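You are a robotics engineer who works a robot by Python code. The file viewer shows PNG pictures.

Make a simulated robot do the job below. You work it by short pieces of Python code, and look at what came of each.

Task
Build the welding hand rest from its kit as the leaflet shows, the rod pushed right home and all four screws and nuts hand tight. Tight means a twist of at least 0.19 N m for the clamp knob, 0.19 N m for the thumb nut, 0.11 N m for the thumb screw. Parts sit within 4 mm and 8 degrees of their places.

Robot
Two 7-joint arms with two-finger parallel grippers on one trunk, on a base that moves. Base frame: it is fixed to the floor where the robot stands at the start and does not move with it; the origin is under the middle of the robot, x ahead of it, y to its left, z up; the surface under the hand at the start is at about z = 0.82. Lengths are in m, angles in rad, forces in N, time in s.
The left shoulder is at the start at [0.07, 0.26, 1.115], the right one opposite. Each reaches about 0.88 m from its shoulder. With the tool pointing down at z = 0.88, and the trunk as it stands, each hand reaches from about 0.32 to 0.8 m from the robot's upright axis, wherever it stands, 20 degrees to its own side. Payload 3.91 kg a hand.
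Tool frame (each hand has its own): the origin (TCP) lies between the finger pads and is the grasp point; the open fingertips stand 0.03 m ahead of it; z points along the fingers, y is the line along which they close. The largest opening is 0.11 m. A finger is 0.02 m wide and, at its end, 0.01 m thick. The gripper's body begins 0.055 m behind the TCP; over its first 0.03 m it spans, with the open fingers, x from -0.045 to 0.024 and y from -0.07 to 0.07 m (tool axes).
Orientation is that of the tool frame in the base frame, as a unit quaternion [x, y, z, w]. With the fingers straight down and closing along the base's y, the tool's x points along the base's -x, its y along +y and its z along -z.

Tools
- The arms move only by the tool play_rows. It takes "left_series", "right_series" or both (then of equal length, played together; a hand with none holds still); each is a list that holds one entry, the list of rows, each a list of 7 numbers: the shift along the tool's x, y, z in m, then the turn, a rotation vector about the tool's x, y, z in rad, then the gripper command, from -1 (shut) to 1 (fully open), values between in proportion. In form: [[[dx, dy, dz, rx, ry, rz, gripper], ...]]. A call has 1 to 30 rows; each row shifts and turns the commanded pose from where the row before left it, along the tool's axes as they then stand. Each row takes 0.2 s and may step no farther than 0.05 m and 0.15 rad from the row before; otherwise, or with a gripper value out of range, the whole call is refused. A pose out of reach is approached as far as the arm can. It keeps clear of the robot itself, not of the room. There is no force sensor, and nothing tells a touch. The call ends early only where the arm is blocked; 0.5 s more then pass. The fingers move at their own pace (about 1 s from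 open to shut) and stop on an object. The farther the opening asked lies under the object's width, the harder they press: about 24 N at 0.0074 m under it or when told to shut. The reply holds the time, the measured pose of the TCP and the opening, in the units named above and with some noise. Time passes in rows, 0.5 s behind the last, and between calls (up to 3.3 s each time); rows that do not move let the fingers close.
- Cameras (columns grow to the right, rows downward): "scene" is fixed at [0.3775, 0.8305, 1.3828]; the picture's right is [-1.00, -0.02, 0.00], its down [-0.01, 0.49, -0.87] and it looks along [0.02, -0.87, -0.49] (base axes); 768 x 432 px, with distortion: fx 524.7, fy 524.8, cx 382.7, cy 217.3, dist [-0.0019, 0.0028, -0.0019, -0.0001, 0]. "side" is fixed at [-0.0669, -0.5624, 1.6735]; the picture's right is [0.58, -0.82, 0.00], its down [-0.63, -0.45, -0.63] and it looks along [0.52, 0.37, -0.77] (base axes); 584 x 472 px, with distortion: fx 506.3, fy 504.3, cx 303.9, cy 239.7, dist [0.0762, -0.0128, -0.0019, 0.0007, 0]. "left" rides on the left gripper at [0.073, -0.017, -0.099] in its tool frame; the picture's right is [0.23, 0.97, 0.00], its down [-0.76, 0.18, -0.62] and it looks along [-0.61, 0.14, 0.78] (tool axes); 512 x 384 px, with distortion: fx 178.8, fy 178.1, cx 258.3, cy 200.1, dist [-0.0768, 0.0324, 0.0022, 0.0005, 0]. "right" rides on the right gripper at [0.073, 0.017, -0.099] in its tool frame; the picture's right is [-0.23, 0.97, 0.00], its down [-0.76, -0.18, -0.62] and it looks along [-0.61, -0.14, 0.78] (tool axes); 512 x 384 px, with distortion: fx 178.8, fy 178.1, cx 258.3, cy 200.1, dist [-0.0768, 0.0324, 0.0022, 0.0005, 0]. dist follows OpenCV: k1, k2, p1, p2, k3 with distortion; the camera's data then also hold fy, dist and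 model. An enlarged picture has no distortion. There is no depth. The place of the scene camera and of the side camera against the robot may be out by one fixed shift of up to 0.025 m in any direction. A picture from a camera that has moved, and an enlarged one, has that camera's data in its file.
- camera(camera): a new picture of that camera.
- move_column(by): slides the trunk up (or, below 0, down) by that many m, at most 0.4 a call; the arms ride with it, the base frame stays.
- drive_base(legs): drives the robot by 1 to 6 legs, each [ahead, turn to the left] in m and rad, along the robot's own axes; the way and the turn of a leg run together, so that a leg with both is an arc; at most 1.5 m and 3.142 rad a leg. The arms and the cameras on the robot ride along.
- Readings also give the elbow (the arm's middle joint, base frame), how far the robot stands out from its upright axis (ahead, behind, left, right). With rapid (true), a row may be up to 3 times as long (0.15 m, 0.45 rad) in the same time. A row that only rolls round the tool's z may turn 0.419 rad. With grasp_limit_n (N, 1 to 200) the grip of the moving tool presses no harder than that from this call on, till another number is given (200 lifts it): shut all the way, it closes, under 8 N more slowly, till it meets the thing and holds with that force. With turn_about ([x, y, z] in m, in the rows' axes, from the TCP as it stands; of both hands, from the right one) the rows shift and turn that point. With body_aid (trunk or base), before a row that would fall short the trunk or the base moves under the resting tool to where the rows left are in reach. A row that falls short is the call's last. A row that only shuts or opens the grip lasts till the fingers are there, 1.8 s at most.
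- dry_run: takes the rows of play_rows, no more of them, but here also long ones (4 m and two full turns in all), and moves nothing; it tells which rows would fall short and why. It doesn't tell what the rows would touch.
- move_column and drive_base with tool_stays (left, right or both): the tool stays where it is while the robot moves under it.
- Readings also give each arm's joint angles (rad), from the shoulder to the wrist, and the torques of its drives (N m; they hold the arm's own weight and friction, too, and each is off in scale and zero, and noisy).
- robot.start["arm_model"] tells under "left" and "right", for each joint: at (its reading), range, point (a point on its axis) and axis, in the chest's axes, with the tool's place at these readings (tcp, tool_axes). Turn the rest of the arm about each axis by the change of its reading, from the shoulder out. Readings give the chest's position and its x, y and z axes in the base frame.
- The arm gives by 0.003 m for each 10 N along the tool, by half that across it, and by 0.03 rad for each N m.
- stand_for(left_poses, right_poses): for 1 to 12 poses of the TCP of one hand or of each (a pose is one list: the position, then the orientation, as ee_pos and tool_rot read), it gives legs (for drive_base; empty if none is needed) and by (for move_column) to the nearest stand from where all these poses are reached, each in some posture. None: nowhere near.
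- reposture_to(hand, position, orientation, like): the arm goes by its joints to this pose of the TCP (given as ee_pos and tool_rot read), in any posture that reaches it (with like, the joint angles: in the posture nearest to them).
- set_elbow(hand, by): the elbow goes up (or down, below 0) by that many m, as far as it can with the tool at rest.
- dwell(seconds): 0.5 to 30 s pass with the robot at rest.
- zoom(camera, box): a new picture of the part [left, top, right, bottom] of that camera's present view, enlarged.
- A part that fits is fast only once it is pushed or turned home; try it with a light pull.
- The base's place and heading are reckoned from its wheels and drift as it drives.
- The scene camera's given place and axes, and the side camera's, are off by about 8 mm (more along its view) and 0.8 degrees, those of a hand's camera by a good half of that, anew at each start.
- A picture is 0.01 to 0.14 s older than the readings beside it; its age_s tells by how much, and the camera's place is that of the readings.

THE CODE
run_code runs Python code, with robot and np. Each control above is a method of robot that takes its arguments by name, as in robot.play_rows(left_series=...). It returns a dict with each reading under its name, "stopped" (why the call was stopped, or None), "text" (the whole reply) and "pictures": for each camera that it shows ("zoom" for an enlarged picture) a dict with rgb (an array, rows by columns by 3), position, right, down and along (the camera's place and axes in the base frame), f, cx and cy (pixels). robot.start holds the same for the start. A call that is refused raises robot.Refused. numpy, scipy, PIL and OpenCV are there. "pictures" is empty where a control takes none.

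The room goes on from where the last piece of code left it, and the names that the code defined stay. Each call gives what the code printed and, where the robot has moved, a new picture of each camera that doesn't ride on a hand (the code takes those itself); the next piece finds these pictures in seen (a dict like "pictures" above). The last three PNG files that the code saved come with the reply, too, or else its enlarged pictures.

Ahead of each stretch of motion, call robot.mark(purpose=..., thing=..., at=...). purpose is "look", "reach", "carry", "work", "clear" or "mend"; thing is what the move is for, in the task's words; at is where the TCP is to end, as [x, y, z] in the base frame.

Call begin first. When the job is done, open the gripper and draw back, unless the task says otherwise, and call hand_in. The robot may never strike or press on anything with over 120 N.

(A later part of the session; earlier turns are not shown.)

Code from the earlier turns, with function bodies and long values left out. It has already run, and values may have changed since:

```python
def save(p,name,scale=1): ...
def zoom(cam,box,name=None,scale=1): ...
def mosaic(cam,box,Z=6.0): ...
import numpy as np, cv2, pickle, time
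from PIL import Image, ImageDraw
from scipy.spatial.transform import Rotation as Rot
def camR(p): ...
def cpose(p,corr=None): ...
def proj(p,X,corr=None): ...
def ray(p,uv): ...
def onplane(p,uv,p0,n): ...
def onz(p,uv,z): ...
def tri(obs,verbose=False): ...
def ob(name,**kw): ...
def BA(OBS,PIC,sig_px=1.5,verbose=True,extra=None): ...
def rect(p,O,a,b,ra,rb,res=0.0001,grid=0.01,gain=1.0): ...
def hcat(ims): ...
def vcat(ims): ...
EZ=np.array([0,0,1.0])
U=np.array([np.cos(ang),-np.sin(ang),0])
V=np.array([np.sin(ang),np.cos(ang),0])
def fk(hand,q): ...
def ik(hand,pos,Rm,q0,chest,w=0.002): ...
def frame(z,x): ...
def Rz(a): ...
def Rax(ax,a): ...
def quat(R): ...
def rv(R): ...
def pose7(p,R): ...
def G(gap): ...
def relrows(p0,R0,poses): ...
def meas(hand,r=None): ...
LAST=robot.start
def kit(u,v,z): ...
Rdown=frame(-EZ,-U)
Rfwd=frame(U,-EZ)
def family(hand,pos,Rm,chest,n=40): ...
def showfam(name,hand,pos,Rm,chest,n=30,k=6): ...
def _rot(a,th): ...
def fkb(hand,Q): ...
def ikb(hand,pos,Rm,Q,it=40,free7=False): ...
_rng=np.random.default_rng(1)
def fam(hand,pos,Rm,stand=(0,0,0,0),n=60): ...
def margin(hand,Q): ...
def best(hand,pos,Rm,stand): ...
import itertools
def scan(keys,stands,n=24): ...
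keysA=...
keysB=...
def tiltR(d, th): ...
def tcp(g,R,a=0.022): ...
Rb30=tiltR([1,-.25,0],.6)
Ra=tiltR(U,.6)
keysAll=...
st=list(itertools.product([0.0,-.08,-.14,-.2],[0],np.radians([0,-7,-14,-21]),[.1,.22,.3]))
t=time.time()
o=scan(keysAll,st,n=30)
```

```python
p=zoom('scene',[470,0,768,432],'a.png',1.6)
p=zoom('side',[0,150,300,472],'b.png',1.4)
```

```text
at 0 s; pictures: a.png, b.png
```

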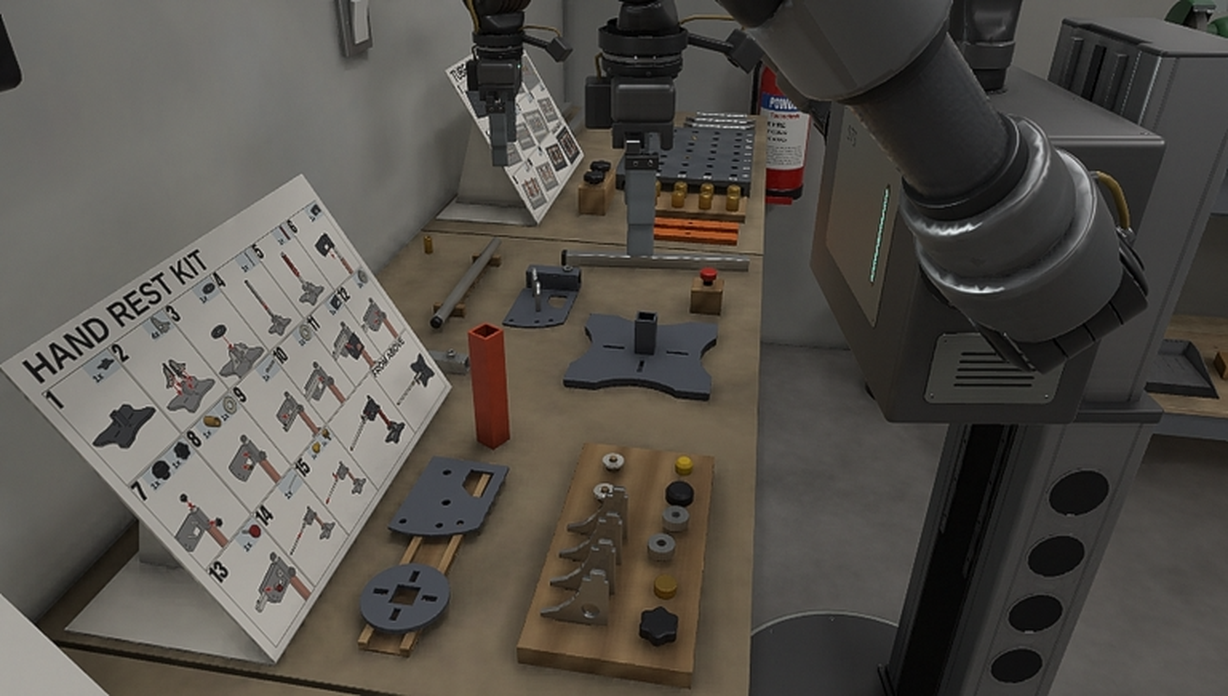

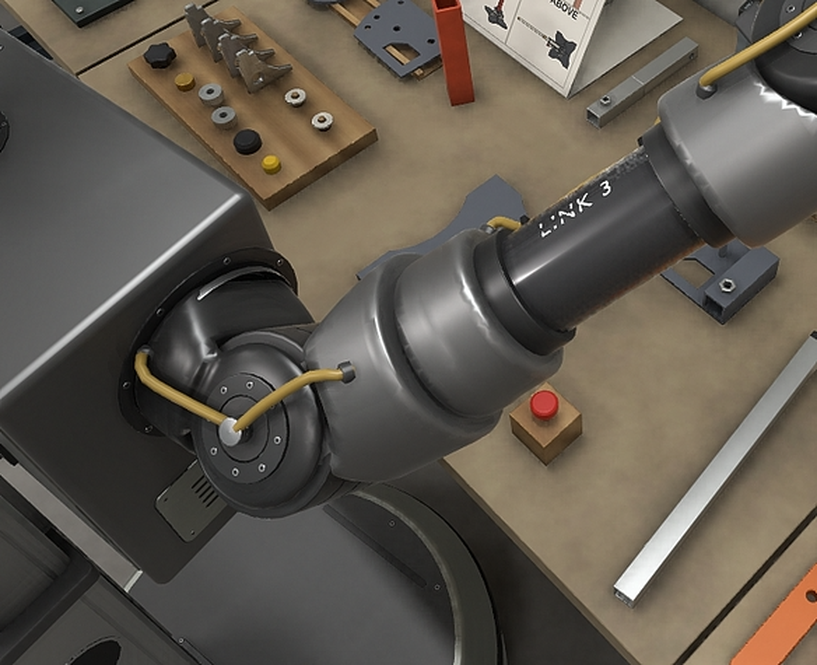

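```python
def emu(p,R,stand):
    Rb=Rz(stand[2]); c=np.array([stand[0],stand[1],stand[3]])
    return Rb.T@(np.asarray(p)-c),Rb.T@R
FL=np.diag([-1.,-1,1])
tests=[('Lkno','left',kit(-0.10,0,0.213),Rfwd),('Lpin','left',kit(-0.11,0.12,0.27),Rfwd),('Lnut','left',kit(-0.085,0.04,0.255),Rfwd),('Lcap','left',kit(0,0,0.35),Rdown@FL),('Lb','left',kit(0,-0.03,0.07),Rdown@FL),('Rhpu','right',kit(-0.018,0,0.235),Rfwd),('Rhup','right',kit(-0.018,0,0.35),Rfwd),('Rbus','right',kit(-0.08,0.085,0.24),Rfwd),('Rpin','right',kit(-0.11,0.12,0.27),Rfwd)]
for stand in [(-0.14,0,np.radians(-14),0.25),(-0.19,0.02,np.radians(-14),0.25)]:
    print(stand)
    for nme,h,p,R in tests:
        t=time.time(); r=robot.stand_for(**{h+'_poses':[pose7(*emu(p,R,stand))]}); print('  ',nme,r['text'].replace('\n',' '),round(time.time()-t,1))
```

```text
(-0.14, 0, np.float64(-0.24434609527920614), 0.25)
   Lkno legs: [[0.0, -1.571], [0.075, 0.0], [0.0, 1.571]] by: 0.0 0.5
   Lpin legs: [] by: 0.0 0.4
   Lnut legs: [] by: 0.1 0.5
   Lcap legs: [] by: 0.0 0.5
   Lb legs: [] by: -0.1 0.5
   Rhpu legs: [] by: 0.0 0.4
   Rhup legs: [] by: 0.1 0.4
   Rbus legs: [] by: 0.1 0.5
   Rpin legs: [[0.0, 0.785], [-0.1061, 0.0], [0.0, -0.785]] by: 0.0 0.4
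(-0.19, 0.02, np.float64(-0.24434609527920614), 0.25)
   Lkno legs: [[0.0, -1.571], [0.075, 0.0], [0.0, 1.571]] by: 0.0 0.5
   Lpin legs: [] by: 0.0 0.4
   Lnut legs: [] by: 0.1 0.4
   Lcap legs: [] by: 0.0 0.5
   Lb legs: [[0.0, -0.785], [0.1061, 0.0], [0.0, 0.785]] by: 0.0 0.6
   Rhpu legs: [] by: 0.0 0.4
   Rhup legs: [] by: 0.0 0.4
   Rbus legs: [] by: 0.1 0.4
   Rpin legs: [[-0.075, 0.0]] by: 0.0 0.4
at 0 s; pictures: scene, side
```

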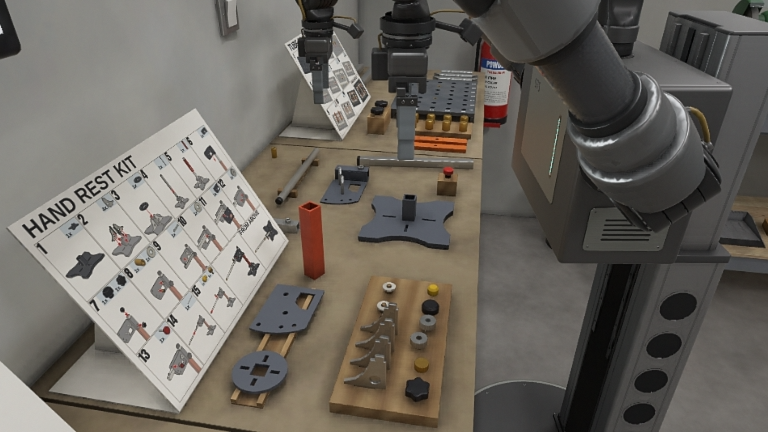

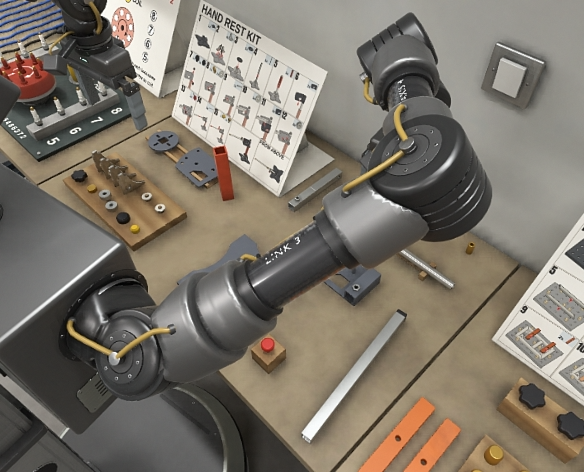

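```python
def okp(h,poses,stand):
    r=robot.stand_for(**{h+'_poses':[pose7(*emu(p,R,stand)) for p,R in poses]})
    return r.get('legs')==[] and abs(r.get('by',1))<1e-6
testsL=[('Lb',kit(0,-0.035,0.07),Rdown@FL),('Lkno',kit(-0.10,0,0.213),Rfwd),('Lkn2',kit(-0.05,0,0.213),Rfwd),('Lnut',kit(-0.085,0.04,0.255),Rfwd),('Lpin',kit(-0.11,0.12,0.27),Rfwd)]
t=time.time(); print([x[0] for x in testsL])
for stand in [(-.14,-.06,-14,.25),(-.14,-.12,-7,.25),(-.14,-.12,0,.25),(-.2,-.06,-14,.25),(-.2,-.12,-7,.25),(-.2,-.12,0,.25),(-.2,-.12,-14,.25),(-.2,-.12,-7,.12),(-.26,-.12,-7,.25),(-.26,-.12,-7,.12),(-.26,-.06,-7,.25),(-.26,-.06,-14,.25),(-.14,0,-22,.25),(-.2,0,-22,.25),(-.26,0,-22,.25),(-.08,0,-20,.15),(-.04,0,-20,.2),(-.2,-.18,0,.25),(-.26,-.18,0,.2),(-.14,-.18,0,.3)]:
    s=(stand[0],stand[1],np.radians(stand[2]),stand[3])
    print(stand,[int(okp('left',[(p,R)],s)) for n_,p,R in testsL])
print(time.time()-t)
Image.new('RGB',(8,8)).save('a.png')
```

```text
['Lb', 'Lkno', 'Lkn2', 'Lnut', 'Lpin']
(-0.14, -0.06, -14, 0.25) [1, 1, 1, 1, 1]
(-0.14, -0.12, -7, 0.25) [1, 1, 1, 1, 1]
(-0.14, -0.12, 0, 0.25) [0, 1, 1, 1, 1]
(-0.2, -0.06, -14, 0.25) [0, 1, 1, 1, 1]
(-0.2, -0.12, -7, 0.25) [0, 1, 1, 1, 1]
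(-0.2, -0.12, 0, 0.25) [0, 1, 1, 1, 1]
(-0.2, -0.12, -14, 0.25) [0, 1, 1, 1, 1]
(-0.2, -0.12, -7, 0.12) [1, 0, 1, 0, 0]
(-0.26, -0.12, -7, 0.25) [0, 1, 1, 1, 1]
(-0.26, -0.12, -7, 0.12) [0, 1, 1, 1, 0]
(-0.26, -0.06, -7, 0.25) [0, 1, 1, 1, 1]
(-0.26, -0.06, -14, 0.25) [0, 1, 1, 1, 1]
(-0.14, 0, -22, 0.25) [0, 0, 0, 1, 1]
(-0.2, 0, -22, 0.25) [0, 0, 1, 1, 1]
(-0.26, 0, -22, 0.25) [0, 1, 1, 1, 1]
(-0.08, 0, -20, 0.15) [1, 0, 0, 0, 0]
(-0.04, 0, -20, 0.2) [1, 0, 0, 0, 0]
(-0.2, -0.18, 0, 0.25) [0, 1, 1, 1, 1]
(-0.26, -0.18, 0, 0.2) [0, 1, 1, 1, 1]
(-0.14, -0.18, 0, 0.3) [0, 1, 1, 1, 1]
42.62145757675171
at 0 s; pictures: scene, side, a.png
```

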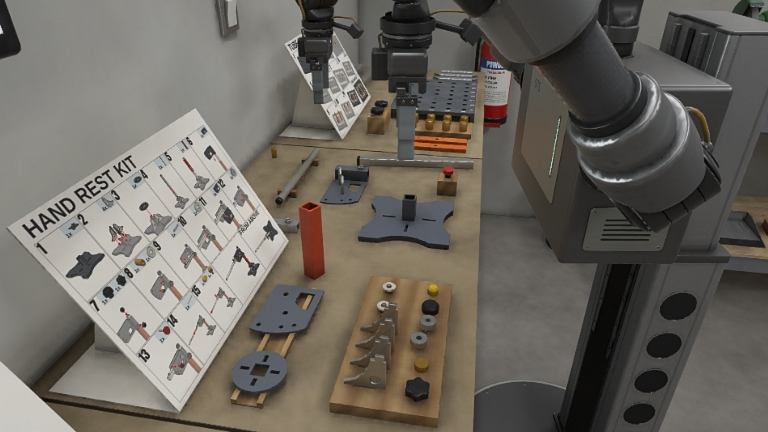

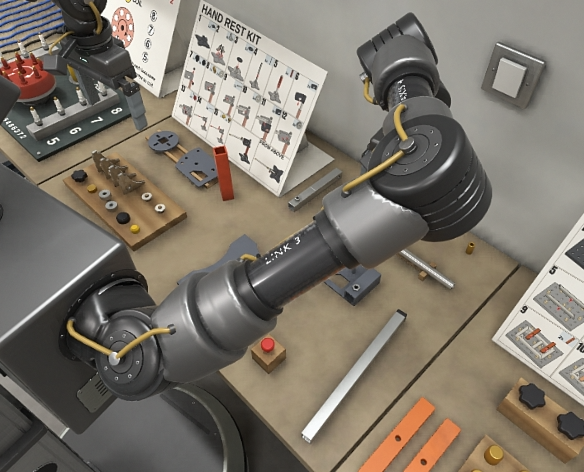

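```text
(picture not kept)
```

```python
testsR=[('Rhpu',kit(-0.018,0,0.235),Rfwd),('Rhup',kit(-0.018,0,0.35),Rfwd),('Rbus',kit(-0.08,0.085,0.24),Rfwd),('Rpin',kit(-0.11,0.12,0.27),Rfwd),('Rhead',np.array([0.47,-0.34,0.86]),Rdown)]
tl=[testsL[1],testsL[3],('Lcap',kit(0,0,0.35),Rdown@FL),('Lcov',np.array([0.54,0.165,0.865]),Rdown@FL)]
t=time.time(); print([x[0] for x in testsR],[x[0] for x in tl])
for stand in [(-.14,-.06,-14,.25),(-.14,-.06,-14,.30),(-.17,-.04,-14,.28),(-.2,-.06,-14,.25),(-.2,-.03,-14,.28),(-.2,-.06,-7,.28),(-.26,-.06,-7,.25),(-.26,-.03,-14,.25),(-.26,0,-20,.25),(-.26,0,-14,.25),(-.23,-.03,-7,.28),(-.23,-.03,0,.28),(-.3,-.03,-10,.2)]:
    s=(stand[0],stand[1],np.radians(stand[2]),stand[3])
    print(stand,[int(okp('right',[(p,R)],s)) for n_,p,R in testsR],[int(okp('left',[(p,R)],s)) for n_,p,R in tl])
print(time.time()-t)
```

```text
['Rhpu', 'Rhup', 'Rbus', 'Rpin', 'Rhead'] ['Lkno', 'Lnut', 'Lcap', 'Lcov']
(-0.14, -0.06, -14, 0.25) [0, 0, 0, 0, 0] [1, 1, 1, 0]
(-0.14, -0.06, -14, 0.3) [1, 0, 0, 0, 0] [1, 1, 1, 0]
(-0.17, -0.04, -14, 0.28) [1, 0, 0, 0, 0] [1, 1, 1, 0]
(-0.2, -0.06, -14, 0.25) [1, 1, 0, 0, 0] [1, 1, 1, 0]
(-0.2, -0.03, -14, 0.28) [1, 1, 0, 0, 0] [1, 1, 1, 0]
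(-0.2, -0.06, -7, 0.28) [1, 0, 0, 0, 0] [1, 1, 1, 0]
(-0.26, -0.06, -7, 0.25) [1, 1, 1, 0, 0] [1, 1, 0, 0]
(-0.26, -0.03, -14, 0.25) [1, 1, 1, 1, 0] [1, 1, 0, 0]
(-0.26, 0, -20, 0.25) [1, 1, 1, 1, 0] [1, 1, 0, 0]
(-0.26, 0, -14, 0.25) [1, 1, 1, 1, 0] [1, 1, 0, 0]
(-0.23, -0.03, -7, 0.28) [1, 1, 0, 0, 0] [1, 1, 0, 0]
(-0.23, -0.03, 0, 0.28) [1, 1, 0, 0, 0] [0, 1, 0, 0]
(-0.3, -0.03, -10, 0.2) [1, 1, 1, 1, 0] [1, 1, 0, 0]
57.30176305770874
at 0 s; pictures: scene, side
```

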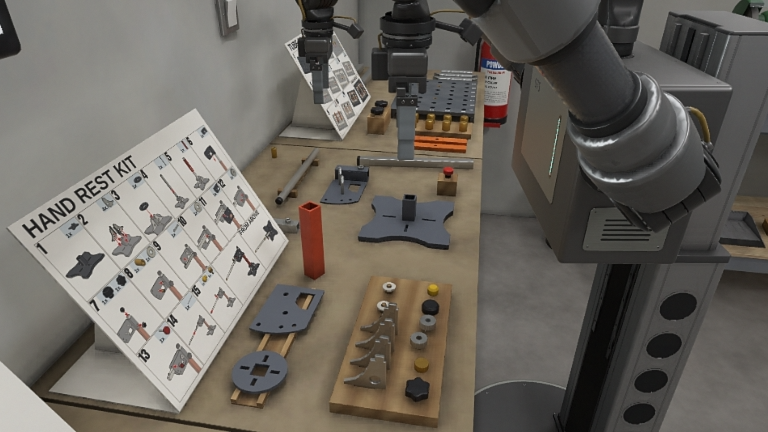

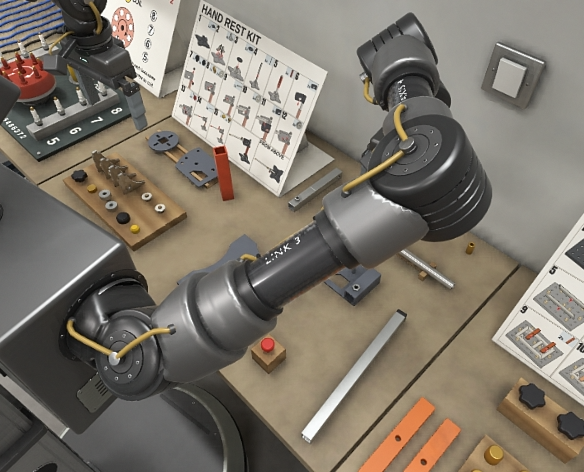

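```python
Rs_pick=tiltR([np.cos(-.66),np.sin(-.66),0],np.radians(60)); Rs_put=tiltR(-V,np.radians(60))
t1=[('g1','left',np.array([0.39,0.23,0.912]),Rdown@FL),('g4','left',np.array([0.41,0.33,0.96]),Rdown@FL),('b-v','left',kit(0,-0.03,0.07),frame(-EZ,-V)),('b-u','left',kit(-0.03,0,0.14),frame(-EZ,-U)),('disc','left',np.array([0.56,0.3,0.865]),Rdown@FL),
('slp','left',tcp([0.516,0.052,0.94],Rs_pick),Rs_pick),('slup','left',tcp(kit(0,0,0.43),Rs_put),Rs_put),('slput','left',tcp(kit(0,0,0.17),Rs_put),Rs_put),
('post','right',np.array([0.31,-0.425,0.858]),Rdown),('postup','right',kit(0,-0.015,0.23),frame(V,EZ)),('postput','right',kit(0,-0.015,0.15),frame(V,EZ)),('head','right',np.array([0.47,-0.34,0.86]),Rdown)]
print([x[0] for x in t1])
for stand in [(-.078,.014,-20,.15),(-.05,.007,-17,.15),(-.1,.015,-17,.15),(-.078,.014,-20,.2),(-.1,-.04,-15,.15)]:
    s=(stand[0],stand[1],np.radians(stand[2]),stand[3])
    print(stand,[int(okp(h,[(p,R)],s)) for n_,h,p,R in t1])
s=(-.078,.014,np.radians(-20),.15)
for n_,h,p,R in t1: print(n_,best(h,p,R,s))
```

```text
['g1', 'g4', 'b-v', 'b-u', 'disc', 'slp', 'slup', 'slput', 'post', 'postup', 'postput', 'head']
(-0.078, 0.014, -20, 0.15) [1, 1, 1, 1, 1, 1, 1, 1, 1, 1, 1, 0]
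(-0.05, 0.007, -17, 0.15) [1, 1, 1, 1, 1, 1, 1, 1, 1, 1, 1, 0]
(-0.1, 0.015, -17, 0.15) [1, 1, 1, 1, 0, 1, 1, 1, 1, 1, 1, 0]
(-0.078, 0.014, -20, 0.2) [1, 1, 1, 1, 1, 1, 1, 1, 1, 1, 1, 0]
(-0.1, -0.04, -15, 0.15) [1, 1, 1, 1, 0, 1, 1, 1, 1, 1, 1, 0]
g1 (np.float64(0.2525541127621853), array([ 1.64,  1.02, -2.06,  2.26, -1.21, -0.24, -0.19]), array([0.39, 0.45, 1.26]))
g4 (np.float64(0.21327066182616905), array([ 2.06,  1.29, -2.35,  2.21, -1.24, -0.07, -0.53]), array([0.31, 0.53, 1.3 ]))
b-v (np.float64(0.29402071543814734), array([ 1.6 , -0.11, -1.97,  1.6 , -1.16,  0.02, -1.25]), array([0.4 , 0.04, 1.26]))
b-u (np.float64(0.3335006113997412), array([ 1.85, -0.07, -2.02,  1.9 , -1.05,  0.12, -2.59]), array([0.4 , 0.06, 1.35]))
disc (np.float64(0.4104342116864481), array([ 1.56,  0.96, -2.08,  1.48, -1.06,  0.04, -0.86]), array([0.4 , 0.43, 1.25]))
slp (np.float64(0.32912687773750093), array([ 0.1 ,  0.26,  0.14,  2.18, -1.05, -0.95,  0.93]), array([0.17, 0.31, 0.9 ]))
slup (np.float64(0.2967970277826133), array([ 1.59,  0.6 , -0.94,  2.22, -1.07,  0.08,  1.97]), array([0.45, 0.3 , 1.29]))
slput (np.float64(0.3590597259542374), array([ 0.75,  0.54, -0.78,  2.15, -1.08, -0.27,  1.24]), array([0.37, 0.32, 1.03]))
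post (np.float64(0.4423586720941861), array([ 1.57,  0.58, -2.12,  1.66, -1.02, -0.05,  2.46]), array([ 0.15, -0.54,  1.25]))
postup (np.float64(0.6732274132661209), array([ 0.73,  0.53, -0.82,  1.84, -0.79,  0.47, -2.27]), array([ 0.07, -0.5 ,  1.03]))
postput (np.float64(0.8278974977175457), array([ 0.75,  0.56, -1.1 ,  1.69, -0.59,  0.59, -2.41]), array([ 0.06, -0.5 ,  1.03]))
head (np.float64(0.3973248963473681), array([ 1.52,  0.06, -2.17,  0.91, -1.04,  0.31,  2.34]), array([ 0.25, -0.38,  1.23]))
at 0 s; pictures: scene, side
```

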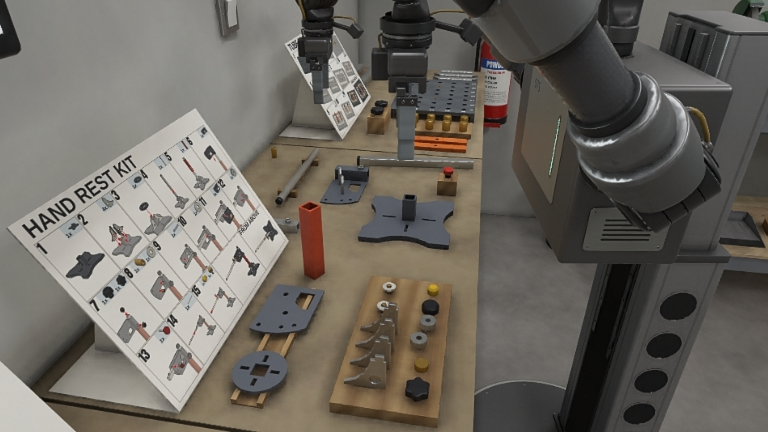

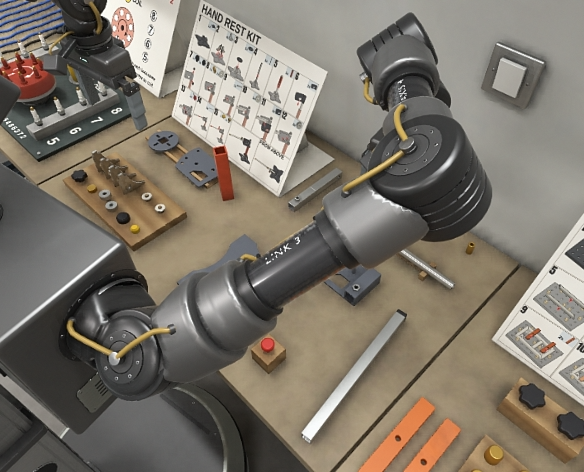

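```python
np.set_printoptions(precision=4,suppress=True,linewidth=170)
lib5=r'''
CMD={}; LOG=[]
def setcmd(r=None):
    for h in ('left','right'):
        p,R=meas(h,r); CMD[h]=[p,R,CMD[h][2] if h in CMD else 1.0]
def _interp(a,b,t):
    return a[0]+(b[0]-a[0])*t, a[1]@Rot.from_rotvec(rv(a[1].T@b[1])*t).as_matrix(), a[2]+(b[2]-a[2])*t
def plan(hand,wps,vmax=0.045,wmax=0.135,n=None,blend=0.04,start=None,vend=None,acc=0.018):
    """wps: (p,R,g) or (p,R,g,blend); corners are rounded; smooth start and stop"""
    W=[tuple(CMD[hand]) if start is None else start]; B=[0]
    for w in wps:
        W.append((np.asarray(w[0],float),W[-1][1] if w[1] is None else w[1],W[-1][2] if w[2] is None else w[2])); B.append(w[3] if len(w)>3 else blend)
    L=[max(np.linalg.norm(W[i+1][0]-W[i][0]),np.linalg.norm(rv(W[i][1].T@W[i+1][1]))*vmax/wmax,1e-6) for i in range(len(W)-1)]
    D=[]
    for i in range(len(L)):
        t0=0 if i==0 else min(0.5,B[i]/L[i]); t1=1 if i==len(L)-1 else 1-min(0.5,B[i+1]/L[i])
        for t in np.linspace(t0,t1,25): D.append(_interp(W[i],W[i+1],t))
        if i<len(L)-1:
            a=_interp(W[i],W[i+1],t1); c=_interp(W[i+1],W[i+2],min(0.5,B[i+1]/L[i+1]))
            for t in np.linspace(0,1,20)[1:-1]: D.append(_interp(_interp(a,W[i+1],t),_interp(W[i+1],c,t),t))
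    ds=np.array([max(np.linalg.norm(D[i+1][0]-D[i][0]),np.linalg.norm(rv(D[i][1].T@D[i+1][1]))*vmax/wmax,1e-9) for i in range(len(D)-1)])
    S=np.concatenate([[0],np.cumsum(ds)]); tot=S[-1]
    s=np.linspace(0,tot,400); sm=(s[1:]+s[:-1])/2
    v=np.minimum(vmax,np.minimum(np.sqrt(2*acc*sm),np.sqrt(2*0.6*acc*(tot-sm))))
    T=np.concatenate([[0],np.cumsum(np.diff(s)/v)]); N=max(int(np.ceil(T[-1]-1e-6)),1)
    if n is not None: N=max(N,n)
    out=[]
    for sk in np.interp(np.linspace(0,T[-1],N+1)[1:],T,s):
        i=min(np.searchsorted(S,sk,side='right')-1,len(ds)-1); out.append(_interp(D[i],D[i+1],min(1,(sk-S[i])/ds[i])))
    out[-1]=W[-1]
    return out
def status(r=None,hands=('left','right')):
    r=LAST if r is None else r
    for h in hands:
        p,R=meas(h,r); print(h,'p',p,'err mm',np.round((p-CMD[h][0])*1000,1),'mrad',np.round(rv(R@CMD[h][1].T)*1000,1),'gap',r[h+'_finger_gap'],'q',r[h+'_joint angles'])
    print('clock',r['clock'],'chest',r['chest position'],'stopped',r['stopped'])
def dry(left=None,right=None):
    kw={}
    for h,ps in (('left',left),('right',right)):
        if ps is not None: kw[h+'_series']=[relrows(CMD[h][0],CMD[h][1],ps)]
    return robot.dry_run(**kw)['text']
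def go(left=None,right=None,quiet=False,**kw):
    global LAST
    seq={h:list(ps) for h,ps in (('left',left),('right',right)) if ps is not None}
    N=max(len(s) for s in seq.values())
    for h in seq: seq[h]+=[seq[h][-1]]*(N-len(seq[h]))
    nc=int(np.ceil(N/30)); cuts=np.linspace(0,N,nc+1).round().astype(int)
    for a,b in zip(cuts[:-1],cuts[1:]):
        args={h+'_series':[relrows(CMD[h][0],CMD[h][1],s[a:b])] for h,s in seq.items()}
        r=robot.play_rows(**args,**kw); LAST=r
        for h,s in seq.items(): CMD[h]=list(s[b-1])
        LOG.append((r,{h:list(CMD[h]) for h in CMD}))
        if r['stopped']: print('STOPPED',r['text']); break
    if not quiet: status(r,tuple(seq))
    return r
def grip(hand,g,**kw): return go(**{hand:[(CMD[hand][0],CMD[hand][1],g)]},**kw)
def mark(purpose,thing,at): robot.mark(purpose=purpose,thing=thing,at=[float(x) for x in at])
def shot(cam,box=None,Z=6.0):
    m=mosaic(cam,box,Z); m['cam']=cam; m['read']=LAST; return m
def full(cam):
    p=robot.camera(camera=cam)['pictures'][cam]; p['cam']=cam; p['read']=LAST; return p
'''
open('lib5.py','w').write(lib5); exec(lib5)
setcmd(robot.start)
mark('reach','gusset',[0.31,0.02,1.29])
r=robot.move_column(by=0.15); print(r['text'])
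r=robot.drive_base(legs=[[-0.05,-0.314]]); print(r['text']); LAST=r; setcmd(r)
```

```text
clock: 2.4
left_ee_pos: [0.3646, 0.13, 1.2871]
left_tool_rot: [0.0, 1.0, 0.0, 0.0]
left_finger_gap: 0.1099
left_joint angles: [2.375, 0.396, -1.517, 2.115, -1.461, 0.82, -2.923]
left_joint torques: [14.91, -0.92, 5.04, -5.2, -0.23, 0.12, -0.04]
left_elbow: [0.3183, 0.3771, 1.524]
right_ee_pos: [0.5372, -0.3514, 1.2066]
right_tool_rot: [0.0, 1.0, 0.0, -0.001]
right_finger_gap: 0.1097
right_joint angles: [2.311, 0.63, -2.164, 1.59, -1.461, 0.576, 2.384]
right_joint torques: [24.78, -6.1, 6.28, -3.35, 0.09, 0.25, 0.03]
right_elbow: [0.3202, -0.4637, 1.4667]
trunk travel left (down, up): [-0.775, 0.165]
robot x, y, heading: [-0.0008, -0.001, 0.002]
stands out: [0.591, 0.284, 0.437, 0.546]
chest position: [-0.0005, 0.0, 1.2634]
chest axes: [[1.0, 0.0, -0.0006], [0.0, 1.0, 0.0002], [0.0006, -0.0002, 1.0]]
clock: 4.5
left_ee_pos: [0.3387, 0.0186, 1.287]
left_tool_rot: [0.159, 0.987, 0.0, -0.001]
left_finger_gap: 0.1099
left_joint angles: [2.377, 0.396, -1.518, 2.112, -1.463, 0.82, -2.927]
left_joint torques: [14.76, -0.9, 5.09, -4.43, -0.14, 0.05, -0.01]
left_elbow: [0.3687, 0.2671, 1.5287]
right_ee_pos: [0.3504, -0.4926, 1.2076]
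right_tool_rot: [0.159, 0.987, 0.0, -0.002]
right_finger_gap: 0.1097
right_joint angles: [2.311, 0.63, -2.162, 1.59, -1.461, 0.574, 2.386]
right_joint torques: [24.54, -6.05, 6.26, -3.24, 0.11, 0.21, 0.06]
right_elbow: [0.107, -0.5301, 1.4677]
trunk travel left (down, up): [-0.773, 0.167]
robot x, y, heading: [-0.0495, 0.0096, -0.319]
stands out: [0.592, 0.284, 0.438, 0.545]
chest position: [-0.0479, 0.0081, 1.2623]
chest axes: [[0.9494, -0.3142, -0.0008], [0.3142, 0.9494, -0.0003], [0.0008, 0.0, 1.0]]
at 5 s; pictures: scene, side
```

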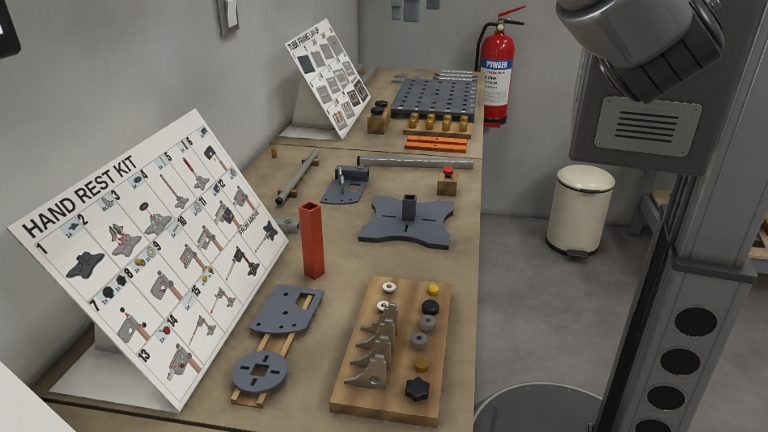

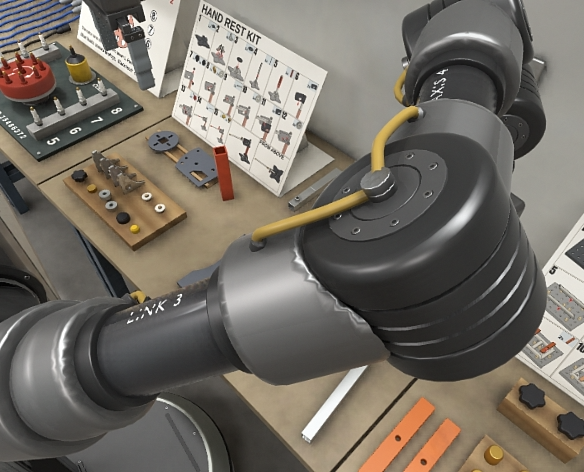

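```python
for i in range(3):
    for h in ('left','right'):
        p=full(h); pe,Re=meas(h); Rc=camR(p)
        print(h,p['position'],p['right'],p['along'],'| in tool',Re.T@(p['position']-pe),pe)
    if i<2: LAST=robot.dwell(seconds=0.5)
mL1=shot('left',[60,0,420,230],4.0); mR1=shot('right',[100,0,512,230],4.0)
save(mL1,'a.png'); save(mR1,'b.png',0.9); print(mL1['rgb'].shape,mR1['rgb'].shape)
```

```text
left [0.2637 0.0241 1.3871] [0.09   0.9959 0.0003] [ 0.6208 -0.0559 -0.782 ] | in tool [ 0.0731 -0.0184 -0.0999] [0.3387 0.0186 1.287 ]
right [ 0.2869 -0.4546  1.3058] [ 0.5217  0.8532 -0.0019] [ 0.5305 -0.326  -0.7825] | in tool [ 0.0726  0.0161 -0.0979] [ 0.3504 -0.4926  1.2076]
left [0.262  0.0244 1.3863] [0.091  0.9958 0.0004] [ 0.6195 -0.0563 -0.783 ] | in tool [ 0.0739 -0.0173 -0.0987] [0.3374 0.0176 1.2874]
right [ 0.2866 -0.4548  1.306 ] [ 0.5215  0.8532 -0.0015] [ 0.531  -0.326  -0.7821] | in tool [ 0.073   0.0172 -0.0987] [ 0.3503 -0.494   1.2072]
left [0.2617 0.0243 1.3864] [0.0911 0.9958 0.0005] [ 0.6196 -0.0563 -0.7829] | in tool [ 0.074  -0.0173 -0.0987] [0.3372 0.0175 1.2875]
right [ 0.2863 -0.4548  1.3061] [ 0.5216  0.8531 -0.0014] [ 0.5312 -0.326  -0.782 ] | in tool [ 0.0731  0.0171 -0.0988] [ 0.3501 -0.494   1.2072]
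(1064, 1760, 3) (1067, 1615, 3)
at 6 s; pictures: scene, side, a.png, b.png
```

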